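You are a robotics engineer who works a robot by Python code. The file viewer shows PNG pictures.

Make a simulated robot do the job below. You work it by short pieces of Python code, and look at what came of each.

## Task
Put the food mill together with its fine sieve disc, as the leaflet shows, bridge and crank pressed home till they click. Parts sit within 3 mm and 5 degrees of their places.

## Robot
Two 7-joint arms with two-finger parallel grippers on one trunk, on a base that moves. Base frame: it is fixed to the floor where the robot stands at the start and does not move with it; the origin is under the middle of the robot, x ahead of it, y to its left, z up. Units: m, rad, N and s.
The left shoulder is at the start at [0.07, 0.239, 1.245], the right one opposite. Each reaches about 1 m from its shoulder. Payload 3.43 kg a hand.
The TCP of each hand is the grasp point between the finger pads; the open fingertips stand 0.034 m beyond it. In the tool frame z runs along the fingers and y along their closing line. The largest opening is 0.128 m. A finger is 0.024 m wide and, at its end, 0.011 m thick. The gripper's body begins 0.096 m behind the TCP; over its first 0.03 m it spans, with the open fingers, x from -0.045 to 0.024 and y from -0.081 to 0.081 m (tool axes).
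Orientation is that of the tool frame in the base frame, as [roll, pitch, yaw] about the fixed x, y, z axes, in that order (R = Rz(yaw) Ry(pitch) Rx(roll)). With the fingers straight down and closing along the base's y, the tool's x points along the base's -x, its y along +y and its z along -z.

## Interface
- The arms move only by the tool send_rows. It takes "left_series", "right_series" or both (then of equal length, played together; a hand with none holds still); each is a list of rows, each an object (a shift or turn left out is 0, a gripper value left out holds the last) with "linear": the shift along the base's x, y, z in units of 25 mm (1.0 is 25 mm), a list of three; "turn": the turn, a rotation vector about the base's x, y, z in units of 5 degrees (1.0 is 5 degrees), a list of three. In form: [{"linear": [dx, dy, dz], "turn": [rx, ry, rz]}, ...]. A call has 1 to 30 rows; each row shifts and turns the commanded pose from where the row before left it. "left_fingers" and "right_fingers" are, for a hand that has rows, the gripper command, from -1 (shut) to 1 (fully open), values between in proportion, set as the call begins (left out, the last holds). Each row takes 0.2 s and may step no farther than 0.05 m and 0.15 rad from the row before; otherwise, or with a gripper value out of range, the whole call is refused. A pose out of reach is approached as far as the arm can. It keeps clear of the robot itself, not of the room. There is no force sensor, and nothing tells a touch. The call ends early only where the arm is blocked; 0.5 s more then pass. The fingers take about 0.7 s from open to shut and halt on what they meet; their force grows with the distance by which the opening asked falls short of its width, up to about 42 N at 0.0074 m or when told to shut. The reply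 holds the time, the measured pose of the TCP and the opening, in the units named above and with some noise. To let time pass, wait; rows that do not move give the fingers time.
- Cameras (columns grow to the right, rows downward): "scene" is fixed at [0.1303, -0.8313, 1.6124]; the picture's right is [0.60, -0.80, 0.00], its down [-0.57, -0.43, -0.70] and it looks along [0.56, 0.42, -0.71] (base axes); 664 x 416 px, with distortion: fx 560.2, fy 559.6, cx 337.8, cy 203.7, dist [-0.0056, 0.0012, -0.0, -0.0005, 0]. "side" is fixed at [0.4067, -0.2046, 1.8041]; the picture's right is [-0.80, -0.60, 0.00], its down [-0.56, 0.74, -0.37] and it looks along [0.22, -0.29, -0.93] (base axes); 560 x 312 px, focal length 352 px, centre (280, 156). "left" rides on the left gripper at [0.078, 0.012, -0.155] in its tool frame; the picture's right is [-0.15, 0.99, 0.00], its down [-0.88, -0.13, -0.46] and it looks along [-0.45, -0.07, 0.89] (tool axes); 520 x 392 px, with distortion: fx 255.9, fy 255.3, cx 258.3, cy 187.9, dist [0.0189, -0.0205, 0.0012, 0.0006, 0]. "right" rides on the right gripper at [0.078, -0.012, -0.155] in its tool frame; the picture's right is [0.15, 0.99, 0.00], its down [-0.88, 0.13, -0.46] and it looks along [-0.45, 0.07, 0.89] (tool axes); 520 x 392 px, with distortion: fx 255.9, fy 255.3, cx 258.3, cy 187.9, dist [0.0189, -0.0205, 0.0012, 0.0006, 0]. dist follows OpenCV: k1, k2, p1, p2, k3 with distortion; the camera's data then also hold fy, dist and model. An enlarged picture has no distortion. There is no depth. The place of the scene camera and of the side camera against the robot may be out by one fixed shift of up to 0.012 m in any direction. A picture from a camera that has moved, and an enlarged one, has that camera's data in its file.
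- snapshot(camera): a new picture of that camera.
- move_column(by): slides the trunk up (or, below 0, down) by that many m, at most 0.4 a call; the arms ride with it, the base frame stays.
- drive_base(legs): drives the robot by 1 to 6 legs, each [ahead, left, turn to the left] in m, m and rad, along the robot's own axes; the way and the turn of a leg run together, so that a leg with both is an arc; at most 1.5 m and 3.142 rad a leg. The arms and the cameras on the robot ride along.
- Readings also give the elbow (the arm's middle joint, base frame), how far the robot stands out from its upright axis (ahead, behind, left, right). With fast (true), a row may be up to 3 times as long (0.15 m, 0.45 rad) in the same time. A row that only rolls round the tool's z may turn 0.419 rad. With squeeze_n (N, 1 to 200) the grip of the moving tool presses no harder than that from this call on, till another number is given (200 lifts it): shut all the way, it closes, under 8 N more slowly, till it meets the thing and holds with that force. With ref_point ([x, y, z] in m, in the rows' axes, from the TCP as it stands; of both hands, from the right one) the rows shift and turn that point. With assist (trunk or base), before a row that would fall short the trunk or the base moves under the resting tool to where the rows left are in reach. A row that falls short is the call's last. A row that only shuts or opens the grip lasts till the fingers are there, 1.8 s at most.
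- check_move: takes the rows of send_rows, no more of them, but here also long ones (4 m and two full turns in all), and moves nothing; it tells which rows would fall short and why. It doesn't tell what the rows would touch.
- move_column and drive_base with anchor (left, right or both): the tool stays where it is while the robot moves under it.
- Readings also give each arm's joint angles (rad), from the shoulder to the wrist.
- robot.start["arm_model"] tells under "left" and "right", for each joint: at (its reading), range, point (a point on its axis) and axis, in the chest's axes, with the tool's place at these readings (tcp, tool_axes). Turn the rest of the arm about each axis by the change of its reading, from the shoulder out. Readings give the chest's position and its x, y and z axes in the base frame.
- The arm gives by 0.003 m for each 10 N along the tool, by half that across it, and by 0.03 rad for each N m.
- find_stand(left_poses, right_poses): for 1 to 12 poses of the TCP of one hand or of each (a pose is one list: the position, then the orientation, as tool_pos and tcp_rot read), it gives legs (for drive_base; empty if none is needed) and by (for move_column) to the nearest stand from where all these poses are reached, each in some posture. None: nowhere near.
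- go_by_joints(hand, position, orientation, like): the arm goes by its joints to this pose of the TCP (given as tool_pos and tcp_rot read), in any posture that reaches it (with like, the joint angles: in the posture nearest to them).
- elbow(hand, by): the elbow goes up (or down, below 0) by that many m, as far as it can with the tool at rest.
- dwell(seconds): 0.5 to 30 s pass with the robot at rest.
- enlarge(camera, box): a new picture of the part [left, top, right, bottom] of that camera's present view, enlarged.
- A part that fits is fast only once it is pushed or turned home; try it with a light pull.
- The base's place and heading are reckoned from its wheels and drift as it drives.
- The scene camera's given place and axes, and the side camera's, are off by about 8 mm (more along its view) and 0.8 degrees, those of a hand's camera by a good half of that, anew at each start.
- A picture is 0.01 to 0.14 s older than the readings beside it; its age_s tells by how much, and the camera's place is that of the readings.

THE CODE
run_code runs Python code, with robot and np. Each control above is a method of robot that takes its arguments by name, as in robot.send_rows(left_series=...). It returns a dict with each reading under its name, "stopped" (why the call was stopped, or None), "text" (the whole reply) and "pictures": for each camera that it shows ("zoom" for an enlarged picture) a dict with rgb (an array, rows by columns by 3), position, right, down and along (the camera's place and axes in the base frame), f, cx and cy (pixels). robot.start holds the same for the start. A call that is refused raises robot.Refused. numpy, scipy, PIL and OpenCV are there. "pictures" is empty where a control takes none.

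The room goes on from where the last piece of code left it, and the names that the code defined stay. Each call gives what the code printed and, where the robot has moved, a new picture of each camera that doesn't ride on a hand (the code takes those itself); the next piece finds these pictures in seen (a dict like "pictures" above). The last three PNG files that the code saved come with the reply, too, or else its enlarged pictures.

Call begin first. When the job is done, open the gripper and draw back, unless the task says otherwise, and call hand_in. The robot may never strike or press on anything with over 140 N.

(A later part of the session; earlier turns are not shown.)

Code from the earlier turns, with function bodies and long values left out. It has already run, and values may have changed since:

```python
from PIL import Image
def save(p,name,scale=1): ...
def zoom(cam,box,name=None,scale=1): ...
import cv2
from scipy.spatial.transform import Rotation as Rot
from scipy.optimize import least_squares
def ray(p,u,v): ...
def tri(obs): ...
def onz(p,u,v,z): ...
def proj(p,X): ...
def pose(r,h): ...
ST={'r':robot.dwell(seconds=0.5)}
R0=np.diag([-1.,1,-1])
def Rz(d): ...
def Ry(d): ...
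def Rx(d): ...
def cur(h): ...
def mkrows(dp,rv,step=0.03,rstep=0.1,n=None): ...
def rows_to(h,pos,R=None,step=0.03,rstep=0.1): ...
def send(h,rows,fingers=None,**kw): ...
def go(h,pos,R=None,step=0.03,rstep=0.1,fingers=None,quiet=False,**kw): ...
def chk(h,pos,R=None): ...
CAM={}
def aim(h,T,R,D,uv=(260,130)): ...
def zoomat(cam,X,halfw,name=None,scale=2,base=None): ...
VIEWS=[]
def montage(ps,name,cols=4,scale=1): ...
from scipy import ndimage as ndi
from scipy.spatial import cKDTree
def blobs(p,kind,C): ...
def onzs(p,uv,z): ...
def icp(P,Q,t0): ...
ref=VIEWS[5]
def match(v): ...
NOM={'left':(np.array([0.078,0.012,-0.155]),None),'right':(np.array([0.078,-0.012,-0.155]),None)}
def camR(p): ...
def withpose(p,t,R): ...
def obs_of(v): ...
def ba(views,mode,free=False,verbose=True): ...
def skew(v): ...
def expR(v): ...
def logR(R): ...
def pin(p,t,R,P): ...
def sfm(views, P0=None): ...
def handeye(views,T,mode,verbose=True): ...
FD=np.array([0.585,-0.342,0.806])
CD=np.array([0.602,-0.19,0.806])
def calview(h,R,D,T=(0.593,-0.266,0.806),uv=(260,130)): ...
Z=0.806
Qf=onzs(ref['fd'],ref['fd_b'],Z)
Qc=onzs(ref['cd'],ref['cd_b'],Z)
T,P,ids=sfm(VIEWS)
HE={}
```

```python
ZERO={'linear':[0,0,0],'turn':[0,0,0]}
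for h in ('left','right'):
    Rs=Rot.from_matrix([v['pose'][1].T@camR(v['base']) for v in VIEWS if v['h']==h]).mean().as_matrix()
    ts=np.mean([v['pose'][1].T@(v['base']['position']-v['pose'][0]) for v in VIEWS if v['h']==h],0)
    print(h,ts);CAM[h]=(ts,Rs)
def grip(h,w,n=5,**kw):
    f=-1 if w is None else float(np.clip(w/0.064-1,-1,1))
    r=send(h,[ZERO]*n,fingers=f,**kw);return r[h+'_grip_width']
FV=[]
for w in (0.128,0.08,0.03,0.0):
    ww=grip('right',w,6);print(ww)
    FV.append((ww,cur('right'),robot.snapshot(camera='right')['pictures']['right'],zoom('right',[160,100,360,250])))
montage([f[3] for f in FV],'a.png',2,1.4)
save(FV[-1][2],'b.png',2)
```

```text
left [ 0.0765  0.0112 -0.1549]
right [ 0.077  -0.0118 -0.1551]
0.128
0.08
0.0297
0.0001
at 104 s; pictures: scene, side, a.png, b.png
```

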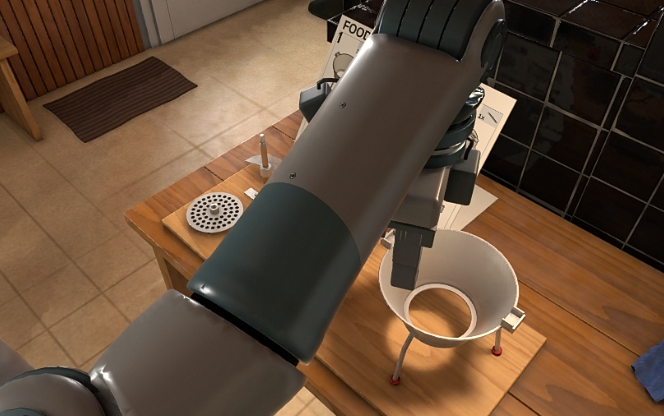

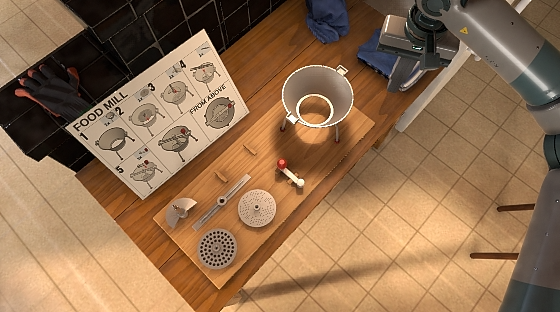

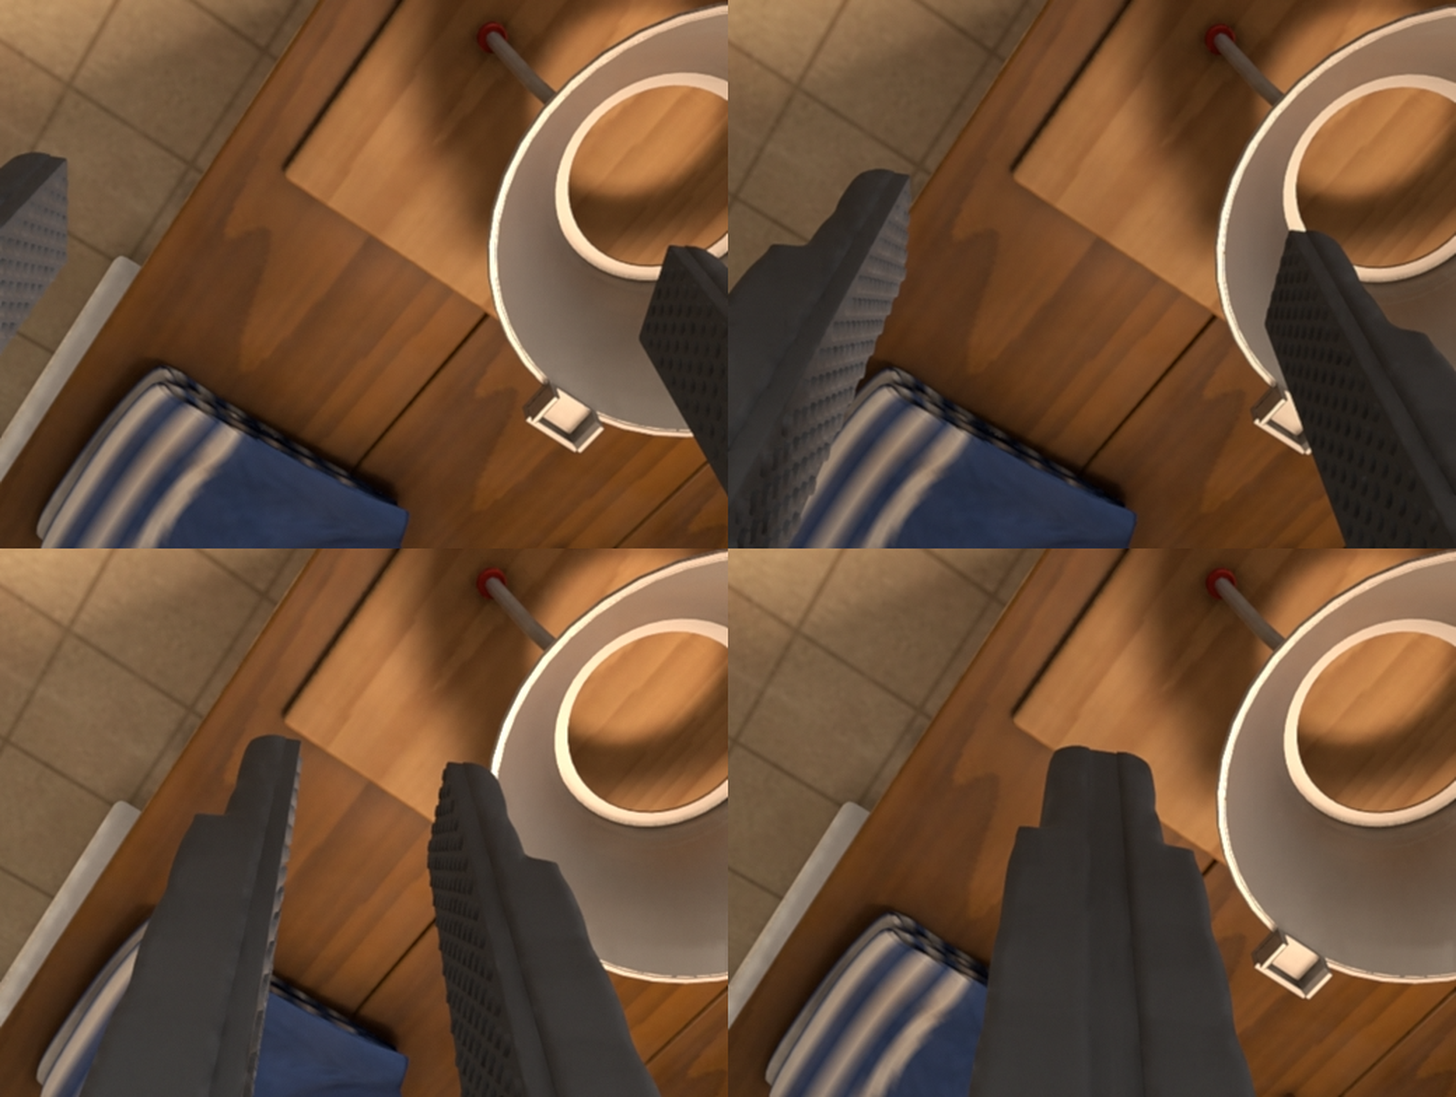

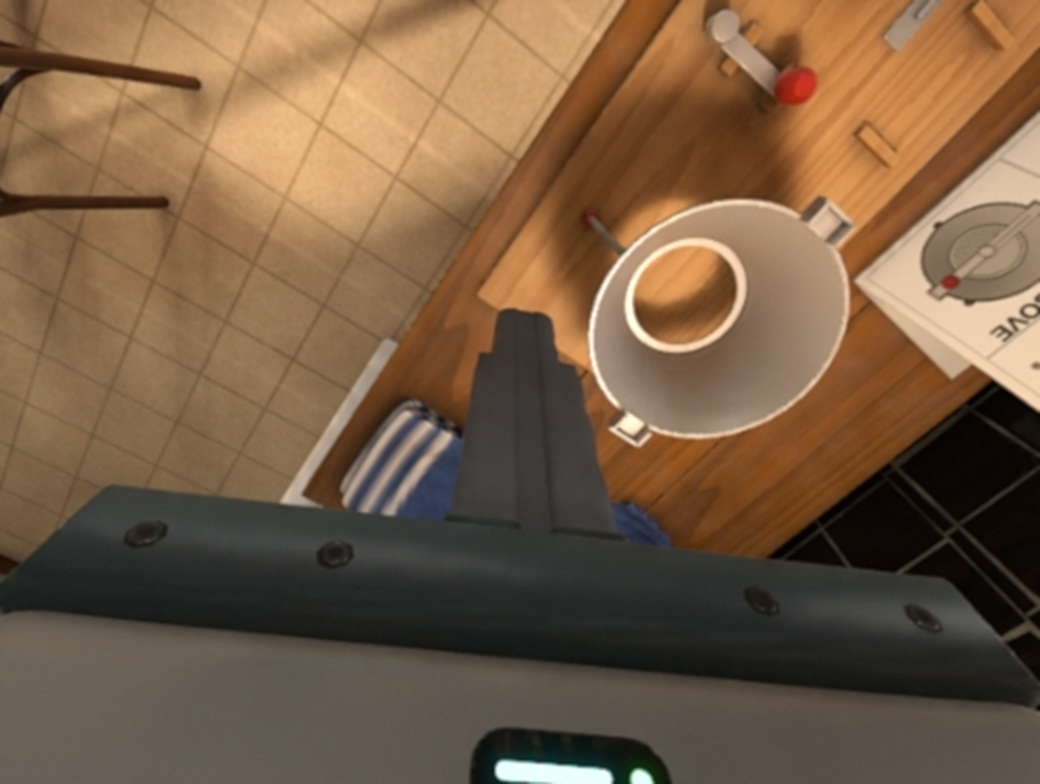

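```python
def fused_tool(h,p,ps):
    tc,Rc=CAM[h];R1=camR(p)@Rc.T;t1=p['position']-R1@tc;t2,R2=ps
    return (t1+t2)/2,expR(logR(R1@R2.T)/2)@R2
def handeye2(views,T,prior=None):
    C=np.array([0.59,-0.28,0.82]);F=[fused_tool(v['h'],v['base'],v['pose']) for v in views]
    def res(x):
        r=[]
        for v,(t,R),(ft,fR) in zip(views,T,F):
            c=x[:6] if v['h']=='right' else x[6:12];tc,Rc=CAM[v['h']]
            a=ft+fR@(tc+c[:3]);B=fR@Rc@expR(c[3:]);G=expR(x[15:18])
            r+=[(C+x[12:15]+(1+x[18])*G@(t-C)-a)/0.0005,logR(G@R@B.T)/0.001]
        return np.concatenate(r+[x[:12]/0.005]+([] if prior is None else [prior(x)]))
    s=least_squares(res,np.zeros(19),x_scale=0.001);x=s.x
    E=s.fun[:6*len(views)].reshape(-1,6)*np.array([.5,.5,.5]+[np.degrees(0.001)]*3)
    print('rms',np.sqrt((E**2).mean(0)),x[:12]*1000,np.sqrt(np.diag(np.linalg.inv(s.jac.T@s.jac)))[:6]*1000)
    return x,(lambda P:C+x[12:15]+(1+x[18])*(P-C)@expR(x[15:18]).T)
xx,f=handeye2(VIEWS,T);PW=f(P)
MNT={h:(CAM[h][0]+c[:3],CAM[h][1]@expR(c[3:])) for h,c in (('right',xx[:6]),('left',xx[6:12]))}
def intool(p,h='right'): return withpose(p,*MNT[h])
for k,pts_ in enumerate([[(66,158),(668,246),(67,256),(640,338)],[(181,174),(562,231),(178,268),(538,324)],[(300,192),(449,214)]]):
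    q=intool(FV[k][3])
    print(FV[k][0],[onz(q,u/1.4,v/1.4,0.034) for u,v in pts_])
```

```text
rms [0.551  0.582  0.5224 0.0641 0.059  0.0409] [ 0.1605 -1.7183  0.4385  4.3556  0.3505 -1.3942 -3.0484  2.8047 -1.2026 -5.391   7.6279  0.8656] [0.2391 0.1533 0.8821 0.2861 0.3369 0.4612]
0.128 [array([ 0.0115, -0.0652,  0.034 ]), array([0.011 , 0.0645, 0.034 ]), array([-0.0108, -0.0648,  0.034 ]), array([-0.0119,  0.0649,  0.034 ])]
0.08 [array([ 0.0116, -0.0413,  0.034 ]), array([0.0109, 0.0408, 0.034 ]), array([-0.0101, -0.0406,  0.034 ]), array([-0.0118,  0.041 ,  0.034 ])]
0.0297 [array([ 0.0113, -0.0162,  0.034 ]), array([0.0112, 0.016 , 0.034 ])]
at 104 s; pictures: none, as the robot has not moved
```

```python
from PIL import ImageDraw
def station(h,dw=0.6):
    if dw: ST['r']=robot.dwell(seconds=dw)
    b=robot.snapshot(camera=h)['pictures'][h];ft,fR=fused_tool(h,b,cur(h))
    t=ft+fR@MNT[h][0];R=fR@MNT[h][1]
    return dict(h=h,base=withpose(b,t,R),t=t,R=R,tool=(ft,fR),w=ST['r'][h+'_grip_width'])
def zs(st,X,halfw,key=None):
    p=zoomat(st['h'],X,halfw,base=st['base']);p=withpose(p,st['t'],st['R']);p['tool']=st['tool']
    if key: st[key]=p
    return p
def circ(c,r,n=72,R=None,a0=0,a1=360):
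    a=np.radians(np.linspace(a0,a1,n));Q=np.c_[r*np.cos(a),r*np.sin(a),0*a]
    return np.array(c)+(Q if R is None else Q@R.T)
def over(p,curves=(),scale=2,grid=0,crop=None):
    im=Image.fromarray(p['rgb']);im=im.resize((int(im.width*scale),int(im.height*scale)),Image.BICUBIC);d=ImageDraw.Draw(im)
    cols=[(0,255,0),(0,255,255),(255,0,255),(255,255,0),(60,120,255)]
    for k,c in enumerate(curves):
        uv=(proj(p,c)+0.5)*scale-0.5
        if len(uv)==1: u,v=uv[0];d.line([u-5,v,u+5,v],fill=cols[k%5]);d.line([u,v-5,u,v+5],fill=cols[k%5])
        else: d.line([tuple(a) for a in uv],fill=cols[k%5],width=1)
    return np.array(im)
def show(ims,name='a.png',cols=2): montage(ims,name,cols,1)
grip('right',0.128)
BC=np.array([0.62,-0.665,0.94]);PK1=np.array([0.632,-0.562,0.955]);PK2=np.array([0.61,-0.77,0.955])
BV=[]
def bowlview(R,D,uv=(260,125),T=BC):
    pos=aim('right',T,R,D,uv);assert pos[2]>1.04,pos
    c=chk('right',pos,R)
    if 'every row' not in c: print(pos,c);return
    go('right',pos,R);st=station('right');zs(st,BC-[0,0,0.02],0.115,'all');zs(st,PK1,0.02,'p1');zs(st,PK2,0.02,'p2');zs(st,BC-[0,0,0.075],0.065,'ring');BV.append(st)
bowlview(Rz(-20)@R0,0.33)
bowlview(Rz(-96)@R0,0.33)
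bowlview(Rz(-96)@Ry(15)@R0,0.33)
show([over(s['all'],scale=1.3) for s in BV],'a.png',2);show([over(s[k],scale=1) for k in ('p1','p2') for s in BV],'b.png',3)
```

```text
right [ 0.6231 -0.666   1.1064] err mm [1.2 1.2 0.2] rot err [0.18 0.06 0.2 ] w 0.128
right [ 0.617  -0.6678  1.1055] err mm [-1.4 -0.4 -0.7] rot err [ 0.06  0.03 -0.23] w 0.128
right [ 0.6137 -0.711   1.1005] err mm [-0.2 -0.9  0.7] rot err [-0.05 -0.03  0.04] w 0.128
at 115 s; pictures: scene, side, a.png, b.png
```

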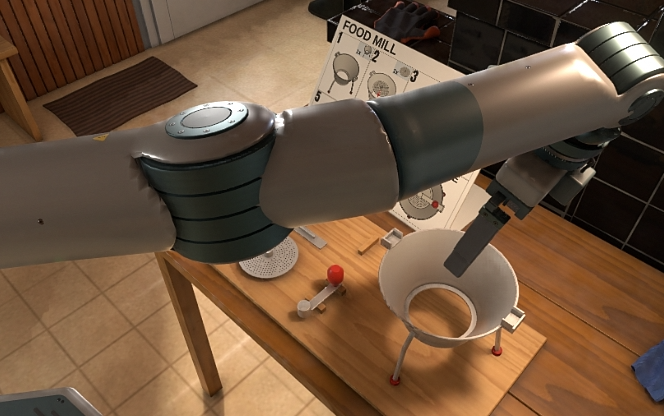

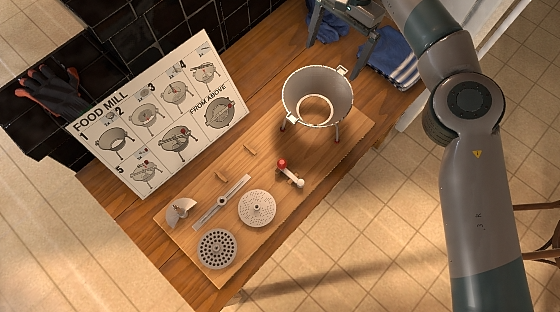

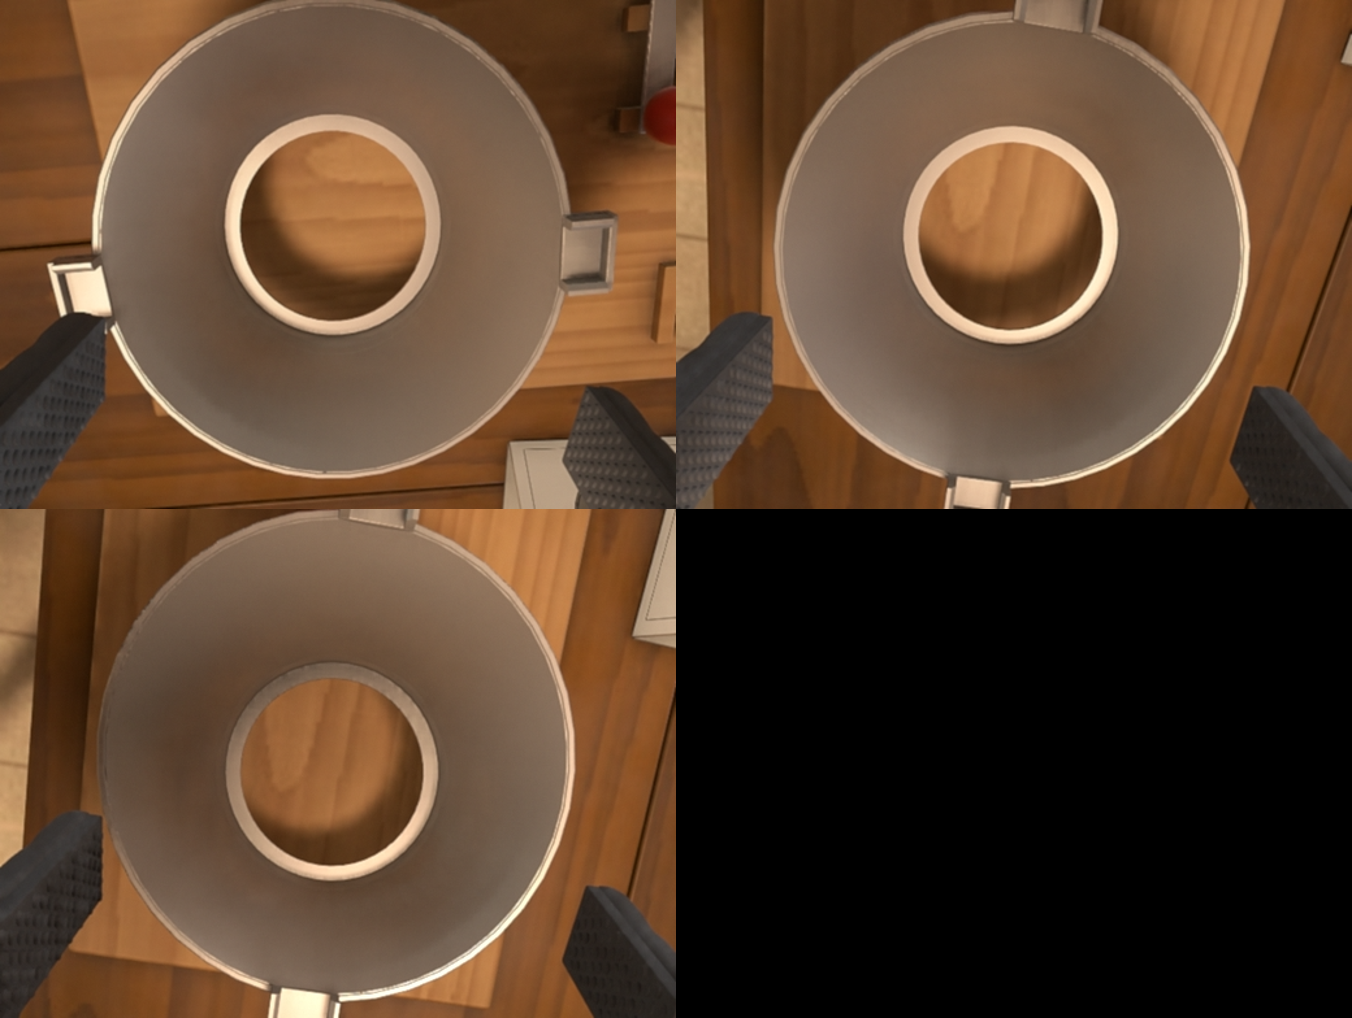

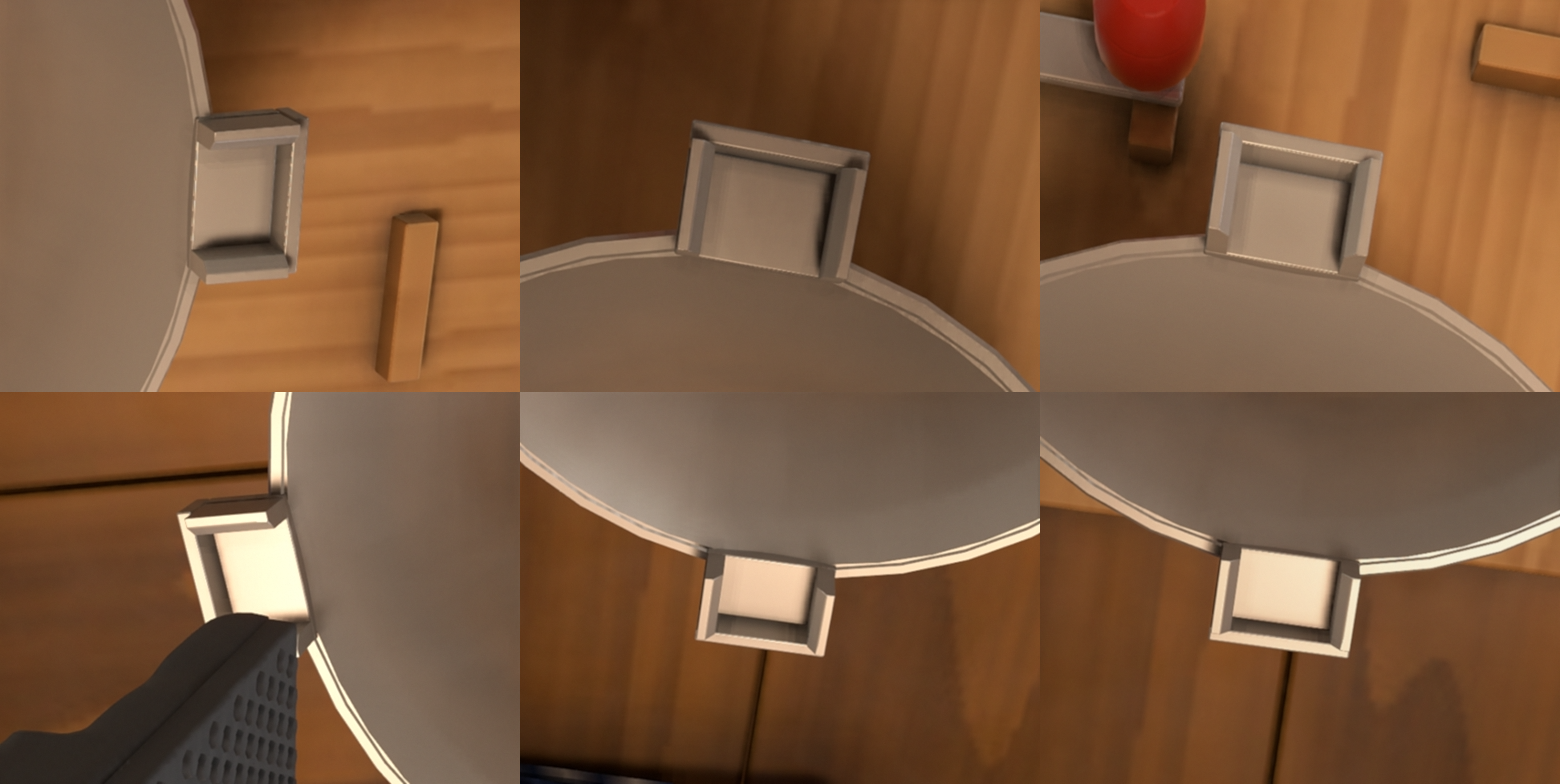

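```python
bowlview(Rz(-96)@Ry(-15)@R0,0.34,uv=(260,115))
bowlview(Rz(-40)@Ry(-22)@R0,0.36,uv=(260,115))
bowlview(Rz(-150)@R0,0.34,uv=(260,115))
bowlview(Rz(-96)@Rx(25)@R0,0.35,uv=(260,115))
bowlview(Rz(-96)@Ry(35)@R0,0.35,uv=(260,115))
show([over(s['all'],scale=1) for s in BV[3:]],'a.png',3);show([over(s[k],scale=0.8) for k in ('p1','p2') for s in BV[3:]],'b.png',len(BV)-3)
```

```text
right [ 0.624  -0.6304  1.117 ] err mm [0.4 0.5 1.4] rot err [-0.23  0.11 -0.26] w 0.128
right [ 0.5685 -0.6233  1.1257] err mm [-0.3 -0.4 -1.2] rot err [-0.16  0.28  0.03] w 0.128
right [ 0.6091 -0.6725  1.1176] err mm [-0.2 -1.3 -0.9] rot err [-0.29 -0.03 -0.15] w 0.128
right [ 0.5399 -0.6663  1.1097] err mm [ 0.4  0.7 -0.9] rot err [ 0.02 -0.36 -0.06] w 0.128
[ 0.6075 -0.7809  1.0883] right hand would fall short: row 6, 7, 8 (row 6: the arm is stretched; short by 0.007 m and 0.035 rad; no clear posture reaches the last pose from here; it does with the base 0.0 m ahead and -0.2 to the left; with assist the robot looks for a place from which the rows are in reach)
at 130 s; pictures: scene, side, a.png, b.png
```

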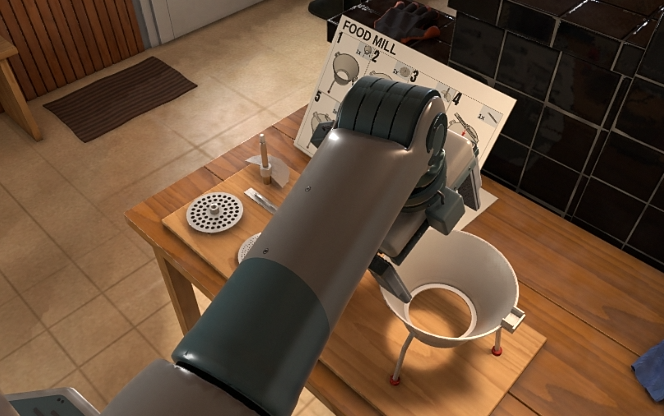

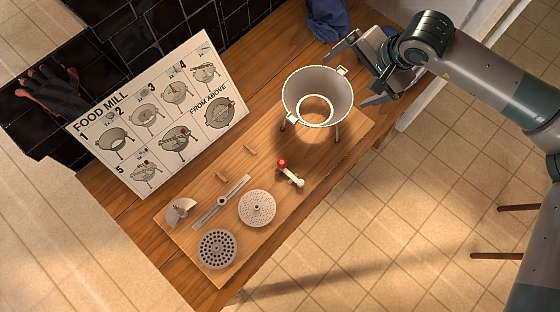

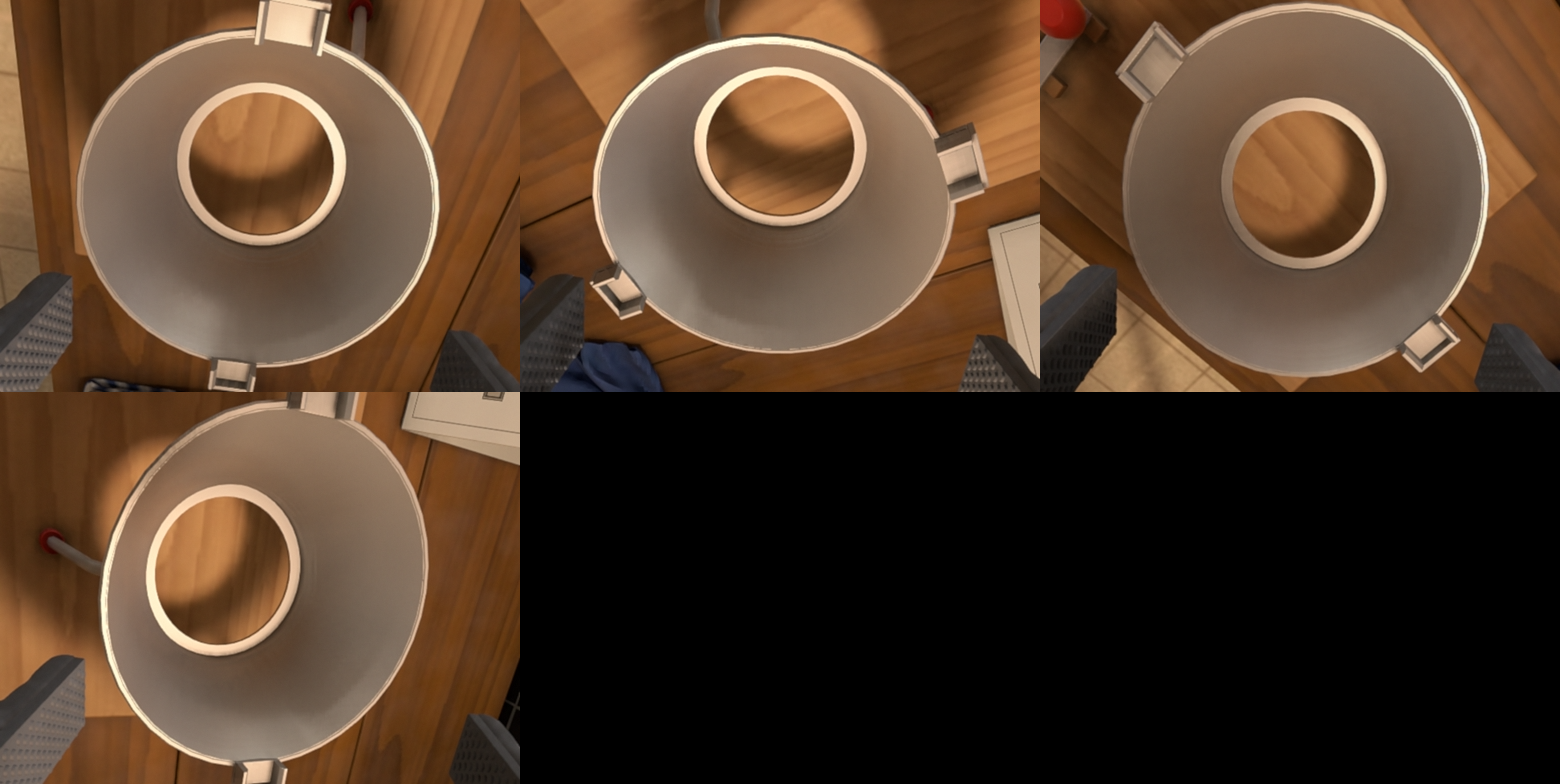

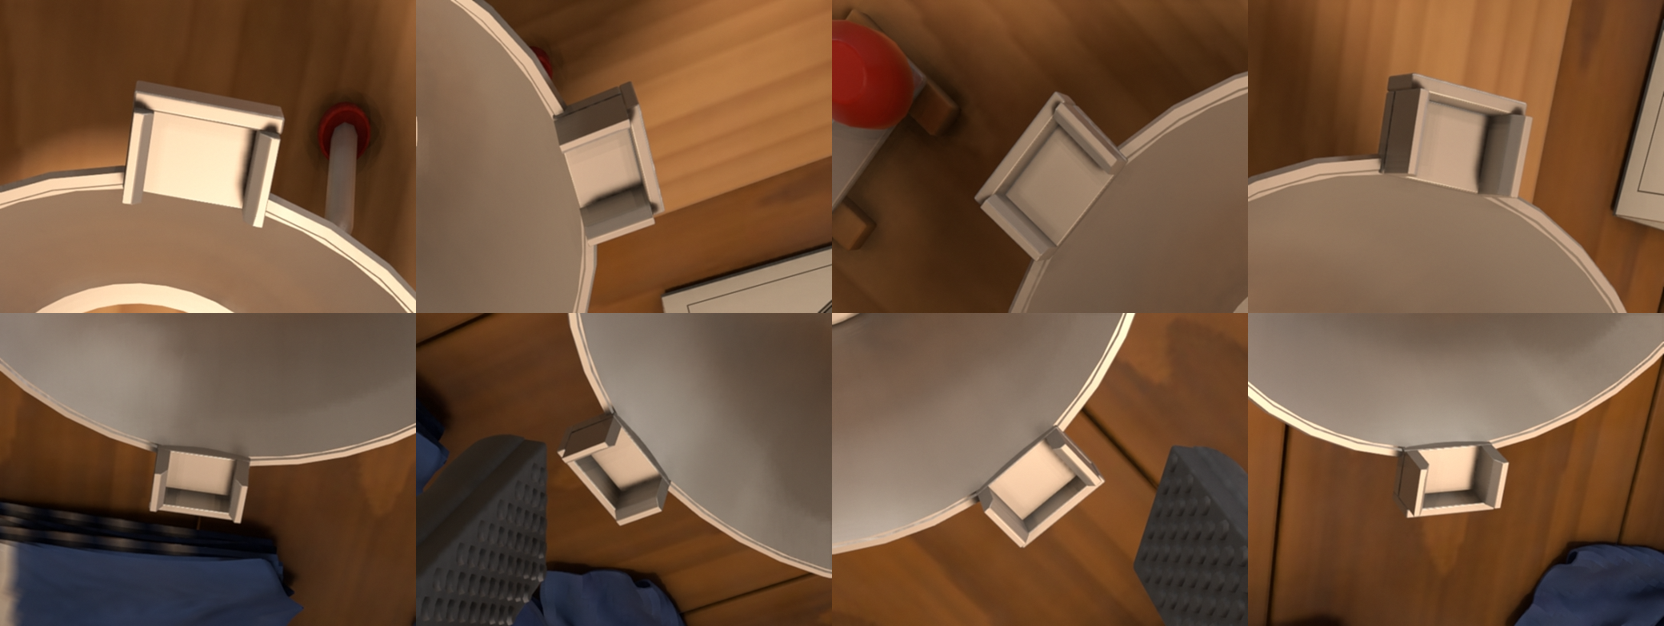

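```python
def feat(p,kind):
    key='_f'+kind
    if key not in p:
        a=p['rgb'].astype(float)
        g={'gray':lambda:(a[...,2]+5)/(a[...,0]+5),'lum':lambda:np.log(a.mean(2)+15),'red':lambda:-(a[...,1]+5)/(a[...,0]+5)}[kind]()
        p[key]=ndi.gaussian_filter(g,0.7)
    return p[key]
def edges(p,uv,nrm,kind,sign,rng,thr=0.012):
    g=feat(p,kind);s=np.arange(-rng-1,rng+1.01,0.25)
    U=uv[:,None,:]+s[None,:,None]*nrm[:,None,:]
    val=ndi.map_coordinates(g,[U[...,1],U[...,0]],order=1,mode='nearest')
    gr=ndi.gaussian_filter1d(val,2,axis=1,order=1)*4
    gr=np.abs(gr) if sign==0 else gr*sign
    k=gr[:,4:-4].argmax(1)+4;i=np.arange(len(uv));a,b,c=gr[i,k-1],gr[i,k],gr[i,k+1]
    off=s[k]+0.25*np.clip(0.5*(a-c)/(a-2*b+c-1e-12),-1,1)
    H,W=g.shape;ok=(b>thr)&(b>=a)&(b>=c)&(uv[:,0]>3)&(uv[:,0]<W-4)&(uv[:,1]>3)&(uv[:,1]<H-4)
    return off,ok
def fit(model,x0,rngs=(12,6,3,2),prior=None,verbose=True,fs=0.5):
    # model(x)-> list of (pic, pts, outward_dirs, kind, sign); sign = change of feature going outward
    x=np.array(x0,float)
    for rng in rngs:
        M=[]
        for p,Q,N,kind,sign in model(x):
            uv=proj(p,Q);Tn=np.gradient(uv,axis=0);n=np.c_[Tn[:,1],-Tn[:,0]];n/=np.linalg.norm(n,axis=1,keepdims=True)+1e-12
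            o=proj(p,Q+N*1e-4)-uv;n*=np.sign((o*n).sum(1,keepdims=True)+1e-15)
            off,ok=edges(p,uv,n,kind,sign,rng);M.append((uv+off[:,None]*n,n,ok))
        def res(x):
            r=[((proj(m[0],m[1])-t)*n).sum(1)[ok] for m,(t,n,ok) in zip(model(x),M)]
            return np.concatenate(r+([prior(x)] if prior else []))
        s=least_squares(res,x,loss='cauchy',f_scale=max(fs,rng/6),x_scale=0.001,max_nfev=30);x=s.x
    if verbose: print('n',len(s.fun),'median|r|',round(float(np.median(np.abs(s.fun))),3),'inl',round(float((np.abs(s.fun)<1).mean()),2))
    return x
def cN(c,r,n=72,R=None,a0=0,a1=360): return circ(c,r,n,R,a0,a1),circ([0,0,0],1,n,R,a0,a1)
def shifted(p,d):
    q=withpose(p,p['position']+d[:3],(expR(d[3:6]) if len(d)>3 else np.eye(3))@np.array([p['right'],p['down'],p['along']]).T);return q
for s in BV:
    for k in ('all','ring','p1','p2'): feat(s[k],'gray');feat(s[k],'lum')
print(tri([(BV[0]['all'],333/1.3,226/1.3),(BV[4]['all'],781-520,146),(BV[6]['all'],224,570-392),(BV[3]['all'],261,164)]))
print(tri([(BV[0]['all'],333/1.3,238/1.3),(BV[4]['all'],775-520,194),(BV[6]['all'],264,585-392),(BV[3]['all'],258,198)]))
def m_ring(x): return [(s['ring'],*cN([x[0],x[1],x[2]],x[3]),'gray',1) for s in BV]
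xr=fit(m_ring,[0.62,-0.665,0.855,0.047],rngs=(30,15,6,3));print(xr)
def m_rim(x): return [(s['all'],*cN([x[0],x[1],x[2]],x[3]),'gray',-1) for s in BV]
xm=fit(m_rim,[xr[0],xr[1],0.94,0.097],rngs=(20,10,6,3));print(xm)
show([over(s['all'],[circ(xr[:3],xr[3]),circ(xm[:3],xm[3])],scale=1) for s in BV[:6]],'a.png',3)
```

```text
(array([ 0.6175, -0.6672,  0.8628]), [0.0014, 0.0009, 0.0016, 0.0014])
(array([ 0.616 , -0.6648,  0.9231]), [0.0056, 0.0016, 0.0049, 0.0023])
n 458 median|r| 0.433 inl 0.82
[ 0.6181 -0.6684  0.8665  0.0477]
n 454 median|r| 0.384 inl 0.76
[ 0.6179 -0.6685  0.9527  0.098 ]
at 130 s; pictures: a.png
```

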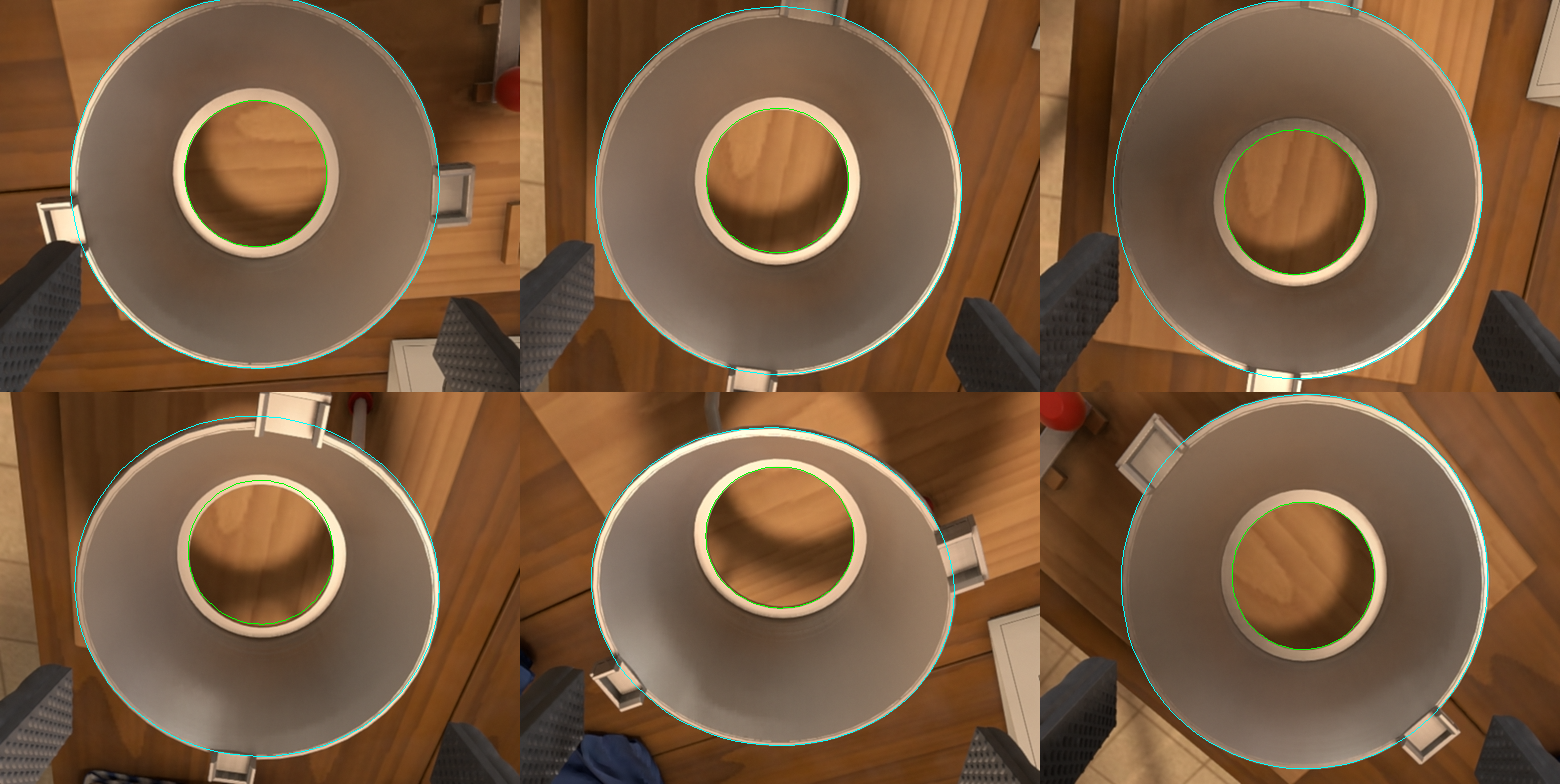

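```python
def zs(st,X,halfw,key=None):
    p=zoomat(st['h'],X,halfw,base=st['base']);h=st['h']
    ft,fR=fused_tool(h,p,st['pose']);q=withpose(p,ft+fR@MNT[h][0],fR@MNT[h][1]);q['tool']=(ft,fR);q['raw']=(p['position'],camR(p))
    if np.linalg.norm(q['position']-st['t'])>0.0002: print('moved',(q['position']-st['t'])*1000)
    if key: st[key]=q
    return q
def station(h,dw=1.0):
    if dw: ST['r']=robot.dwell(seconds=dw)
    b=robot.snapshot(camera=h)['pictures'][h];ft,fR=fused_tool(h,b,cur(h))
    t=ft+fR@MNT[h][0];R=fR@MNT[h][1]
    return dict(h=h,base=withpose(b,t,R),t=t,R=R,tool=(ft,fR),w=ST['r'][h+'_grip_width'],pose=cur(h))
def m_bowl(x):
    o=[]
    for k,s in enumerate(BV):
        d=x[8+6*k:14+6*k];a=shifted(s['all'],d);r=shifted(s['ring'],d)
        o+=[(r,*cN([x[0],x[1],x[2]],x[3]),'gray',1),(a,*cN([x[0],x[1],x[4]],x[5]),'gray',-1),(r,*cN([x[0],x[1],x[6]],x[7]),'lum',-1)]
    return o
xb=fit(m_bowl,np.r_[xr,xm[2:],xr[2]+0.001,0.0555,np.zeros(6*len(BV))],rngs=(8,6,4,2),prior=lambda x:(x[8:].reshape(-1,6)/np.array([.002]*3+[.002]*3)).ravel())
print(xb[:8]);print(xb[8:].reshape(-1,6)*1000)
for k,s in enumerate(BV):
    for key in ('all','ring','p1','p2'): s[key+'c']=shifted(s[key],xb[8+6*k:14+6*k])
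def rect(p,c,ex,ey,hx,hy,res=0.0001,gridmm=0):
    a=np.arange(-hx,hx,res);b=np.arange(hy,-hy,-res);A,B=np.meshgrid(a,b)
    Q=np.array(c)+A.reshape(-1,1)*np.array(ex)+B.reshape(-1,1)*np.array(ey);uv=proj(p,Q).astype(np.float32)
    im=cv2.remap(p['rgb'],uv[:,0].reshape(A.shape),uv[:,1].reshape(A.shape),cv2.INTER_CUBIC).copy()
    if gridmm:
        g=gridmm/1000
        for i in range(-int(hx/g),int(hx/g)+1):
            for j in range(-int(hy/g),int(hy/g)+1):
                u=int(round((i*g+hx)/res));v=int(round((hy-j*g)/res))
                cv2.drawMarker(im,(u,v),(255,0,0) if i==0 or j==0 else (0,255,0),cv2.MARKER_CROSS,3 if (i or j) else 9,1)
    return im
print(tri([(BV[1]['p1c'],700-520,253),(BV[3]['p1c'],143/.8,191/.8),(BV[6]['p1c'],(1412-1248)/.8,174/.8)]),tri([(BV[1]['p1c'],820-520,275),(BV[3]['p1c'],243/.8,208/.8),(BV[6]['p1c'],(1478-1248)/.8,193/.8)]))
print(tri([(BV[1]['p2c'],723-520,551-392),(BV[3]['p2c'],169/.8,(451-313)/.8),(BV[2]['p2c'],1239-1040,547-392)]),tri([(BV[1]['p2c'],816-520,567-392),(BV[3]['p2c'],237/.8,(459-313)/.8),(BV[2]['p2c'],1338-1040,561-392)]))
```

```text
n 1428 median|r| 0.201 inl 0.92
[ 0.6178 -0.6683  0.8678  0.0475  0.9534  0.0979  0.8682  0.0551]
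[[ 0.265  -0.0673 -0.3552 -0.0116  0.4961 -0.0013]
 [ 0.4307 -0.1936  0.0881  1.964   1.2673  0.0273]
 [ 0.418   0.2484  0.3222 -0.2581  1.6759  0.0004]
 [-0.6172  0.2324 -0.0502  3.3942 -0.2031 -0.0719]
 [-0.4558  0.1344 -0.1484 -1.5648 -1.6038 -0.0242]
 [-0.4312 -1.6254 -0.3427  4.3936  0.1928  0.0059]
 [ 0.2332  0.1149  0.5911 -0.7368  1.1859  0.0374]]
(array([ 0.6183, -0.5737,  0.9599]), [0.0005, 0.0005, 0.0003]) (array([ 0.6394, -0.5764,  0.9546]), [0.0001, 0.0001, 0.0001])
(array([ 0.5962, -0.7602,  0.9545]), [0.0005, 0.0003, 0.0003]) (array([ 0.6175, -0.7632,  0.9536]), [0.0001, 0.0001, 0.0001])
at 130 s; pictures: none, as the robot has not moved
```

```python
BC=np.array([0.6178,-0.6683,0]);BYAW=-6.7
ex=Rz(BYAW)[:,0];ey=Rz(BYAW)[:,1]
show([rect(BV[k][key],BC+sg*0.103*ey+[0,0,0.954],ex,ey,0.02,0.016,0.0001,5) for key,sg in (('p1c',1),('p2c',-1)) for k in (1,2,5,6)],'a.png',4)
show([rect(BV[k][key],BC+sg*0.103*ey+[0,0,0.966],ex,ey,0.02,0.016,0.0001,5) for key,sg in (('p1c',1),('p2c',-1)) for k in (1,2,5,6)],'b.png',4)
```

```text
at 130 s; pictures: a.png, b.png
```

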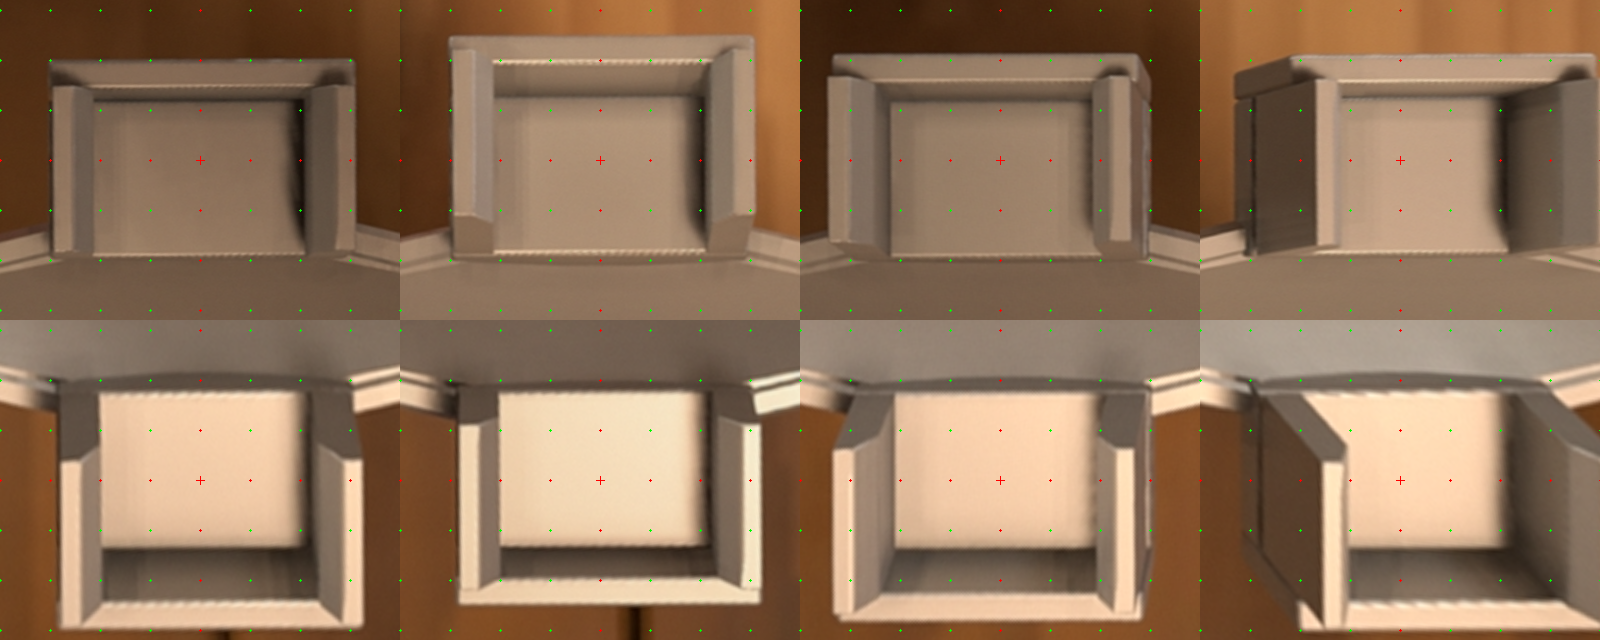

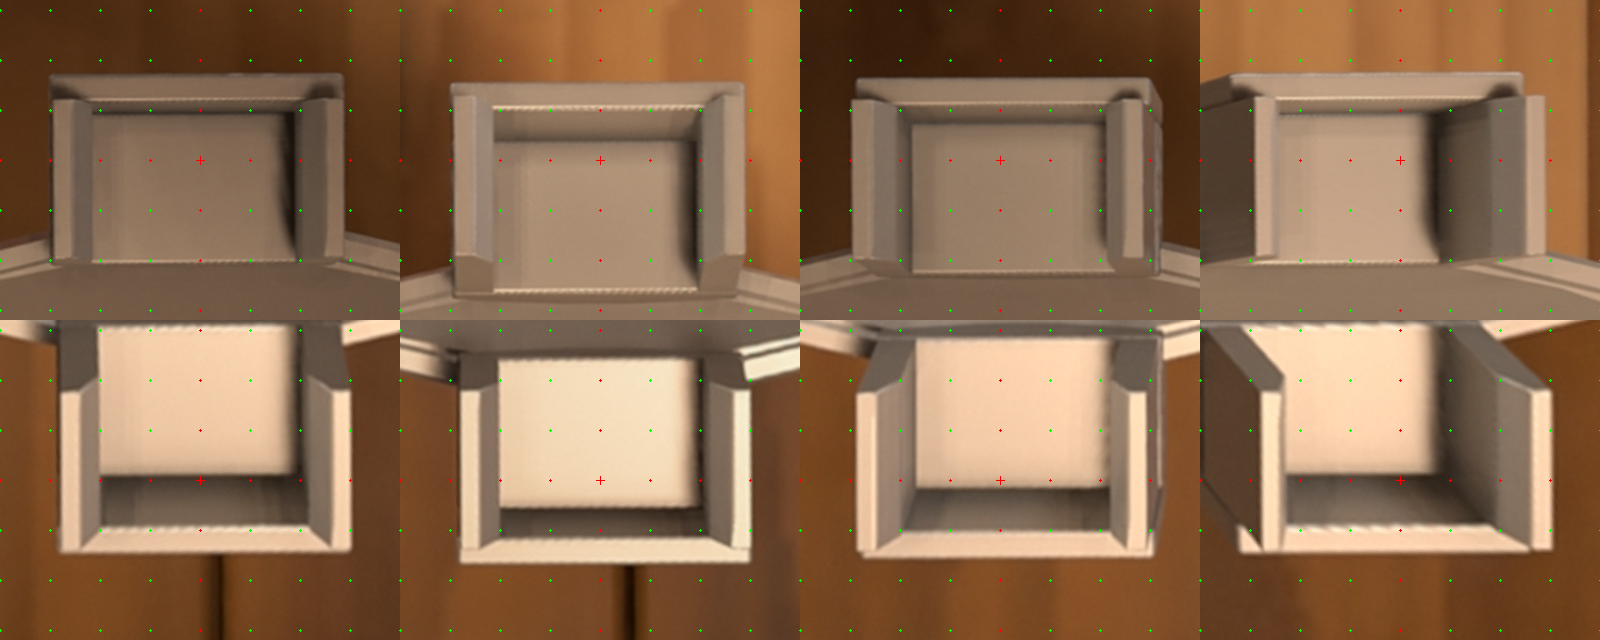

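```python
BC=np.array([0.6180,-0.6685,0]);BYAW=-6.52
SH=np.array([0.735,-0.195,0.86]);BRC=np.array([0.68,-0.295,0.80]);CK=np.array([0.56,-0.475,0.82])
def coarse_pnp(st):
    p=zs(st,CD,0.062,'cd');b=blobs(p,'cd',CD)
    if len(b)<25: print('few',len(b));return
    Q=PW[len(Qf):];Q=Q[np.abs(Q[:,2]-0.8044)<0.001];X=onzs(p,b,0.8044);d,j=cKDTree(Q).query(X);ok=d<0.004
    s=least_squares(lambda e:np.r_[(proj(shifted(p,e),Q[j[ok]])-b[ok]).ravel()/0.15,e/np.array([.0007]*3+[.0012]*3)],np.zeros(6),loss='cauchy',x_scale=0.001)
    st['corr']=s.x;print('corr',s.x*1000,ok.sum())
PV=[]
def partview(R,D,T=(0.68,-0.25,0.82),uv=(260,125),h='right'):
    pos=aim(h,T,R,D,uv);assert pos[2]>0.99,pos
    c=chk(h,pos,R)
    if 'every row' not in c: print(pos,c);return
    go(h,pos,R);st=station(h);coarse_pnp(st)
    zs(st,SH,0.065,'sh');zs(st,SH+[0,0,0.05],0.02,'top');zs(st,BRC,0.1,'br');zs(st,BRC,0.025,'brh');zs(st,FD+[0,0,0.01],0.025,'fdh');PV.append(st)
    if 'corr' in st:
        for k in ('sh','top','br','brh','fdh'): st[k]=shifted(st[k],st['corr'])
go('right',(0.6,-0.4,1.12),Rz(-60)@R0)
partview(Rz(-10)@R0,0.37)
partview(Rz(-10)@Ry(-28)@R0,0.42)
partview(Rz(-96)@R0,0.37,uv=(270,150))
partview(Rz(-96)@Ry(-25)@R0,0.42,uv=(270,150))
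partview(Rz(-40)@Rx(25)@R0,0.40)
show([over(s['sh'],scale=1) for s in PV],'a.png',3);show([over(s['top'],scale=1) for s in PV],'b.png',3);show([over(s['brh'],scale=1) for s in PV],'c.png',3)
```

```text
right [ 0.5994 -0.402   1.1211] err mm [-0.6 -2.   1.1] rot err [-0.19  0.33 -0.02] w 0.128
right [ 0.6739 -0.2506  1.0224] err mm [ 0.8  1.2 -2.7] rot err [ 0.42 -0.13  0.05] w 0.128
corr [ 0.5489  0.3584  0.1017  0.7382 -0.278   0.4926] 29
right [ 0.5478 -0.2317  1.0364] err mm [ 1.4 -0.2  0.7] rot err [-0.21 -0.15 -0.21] w 0.128
corr [-0.0833  0.6809  0.1108 -0.0914 -0.4688 -1.2639] 45
right [ 0.6626 -0.2107  1.014 ] err mm [ 0.6 -0.2 -1.2] rot err [-0.07 -0.14  0.11] w 0.128
corr [ 0.1706 -0.2906 -0.1299  1.2694  1.649   0.3856] 55
right [ 0.6684 -0.0969  1.0174] err mm [-0.9  0.8 -0. ] rot err [ 0.27  0.21 -0.17] w 0.128
corr [ 0.1748 -0.1221  0.2789 -0.5273 -0.4214 -0.6678] 55
right [ 0.6062 -0.3227  1.032 ] err mm [ 2.4 -2.5  1.4] rot err [-0.02 -0.13 -0.2 ] w 0.128
corr [-0.3185  0.8605 -0.3365 -0.2354 -1.4025 -0.6646] 36
at 151 s; pictures: scene, side, a.png, b.png, c.png
```

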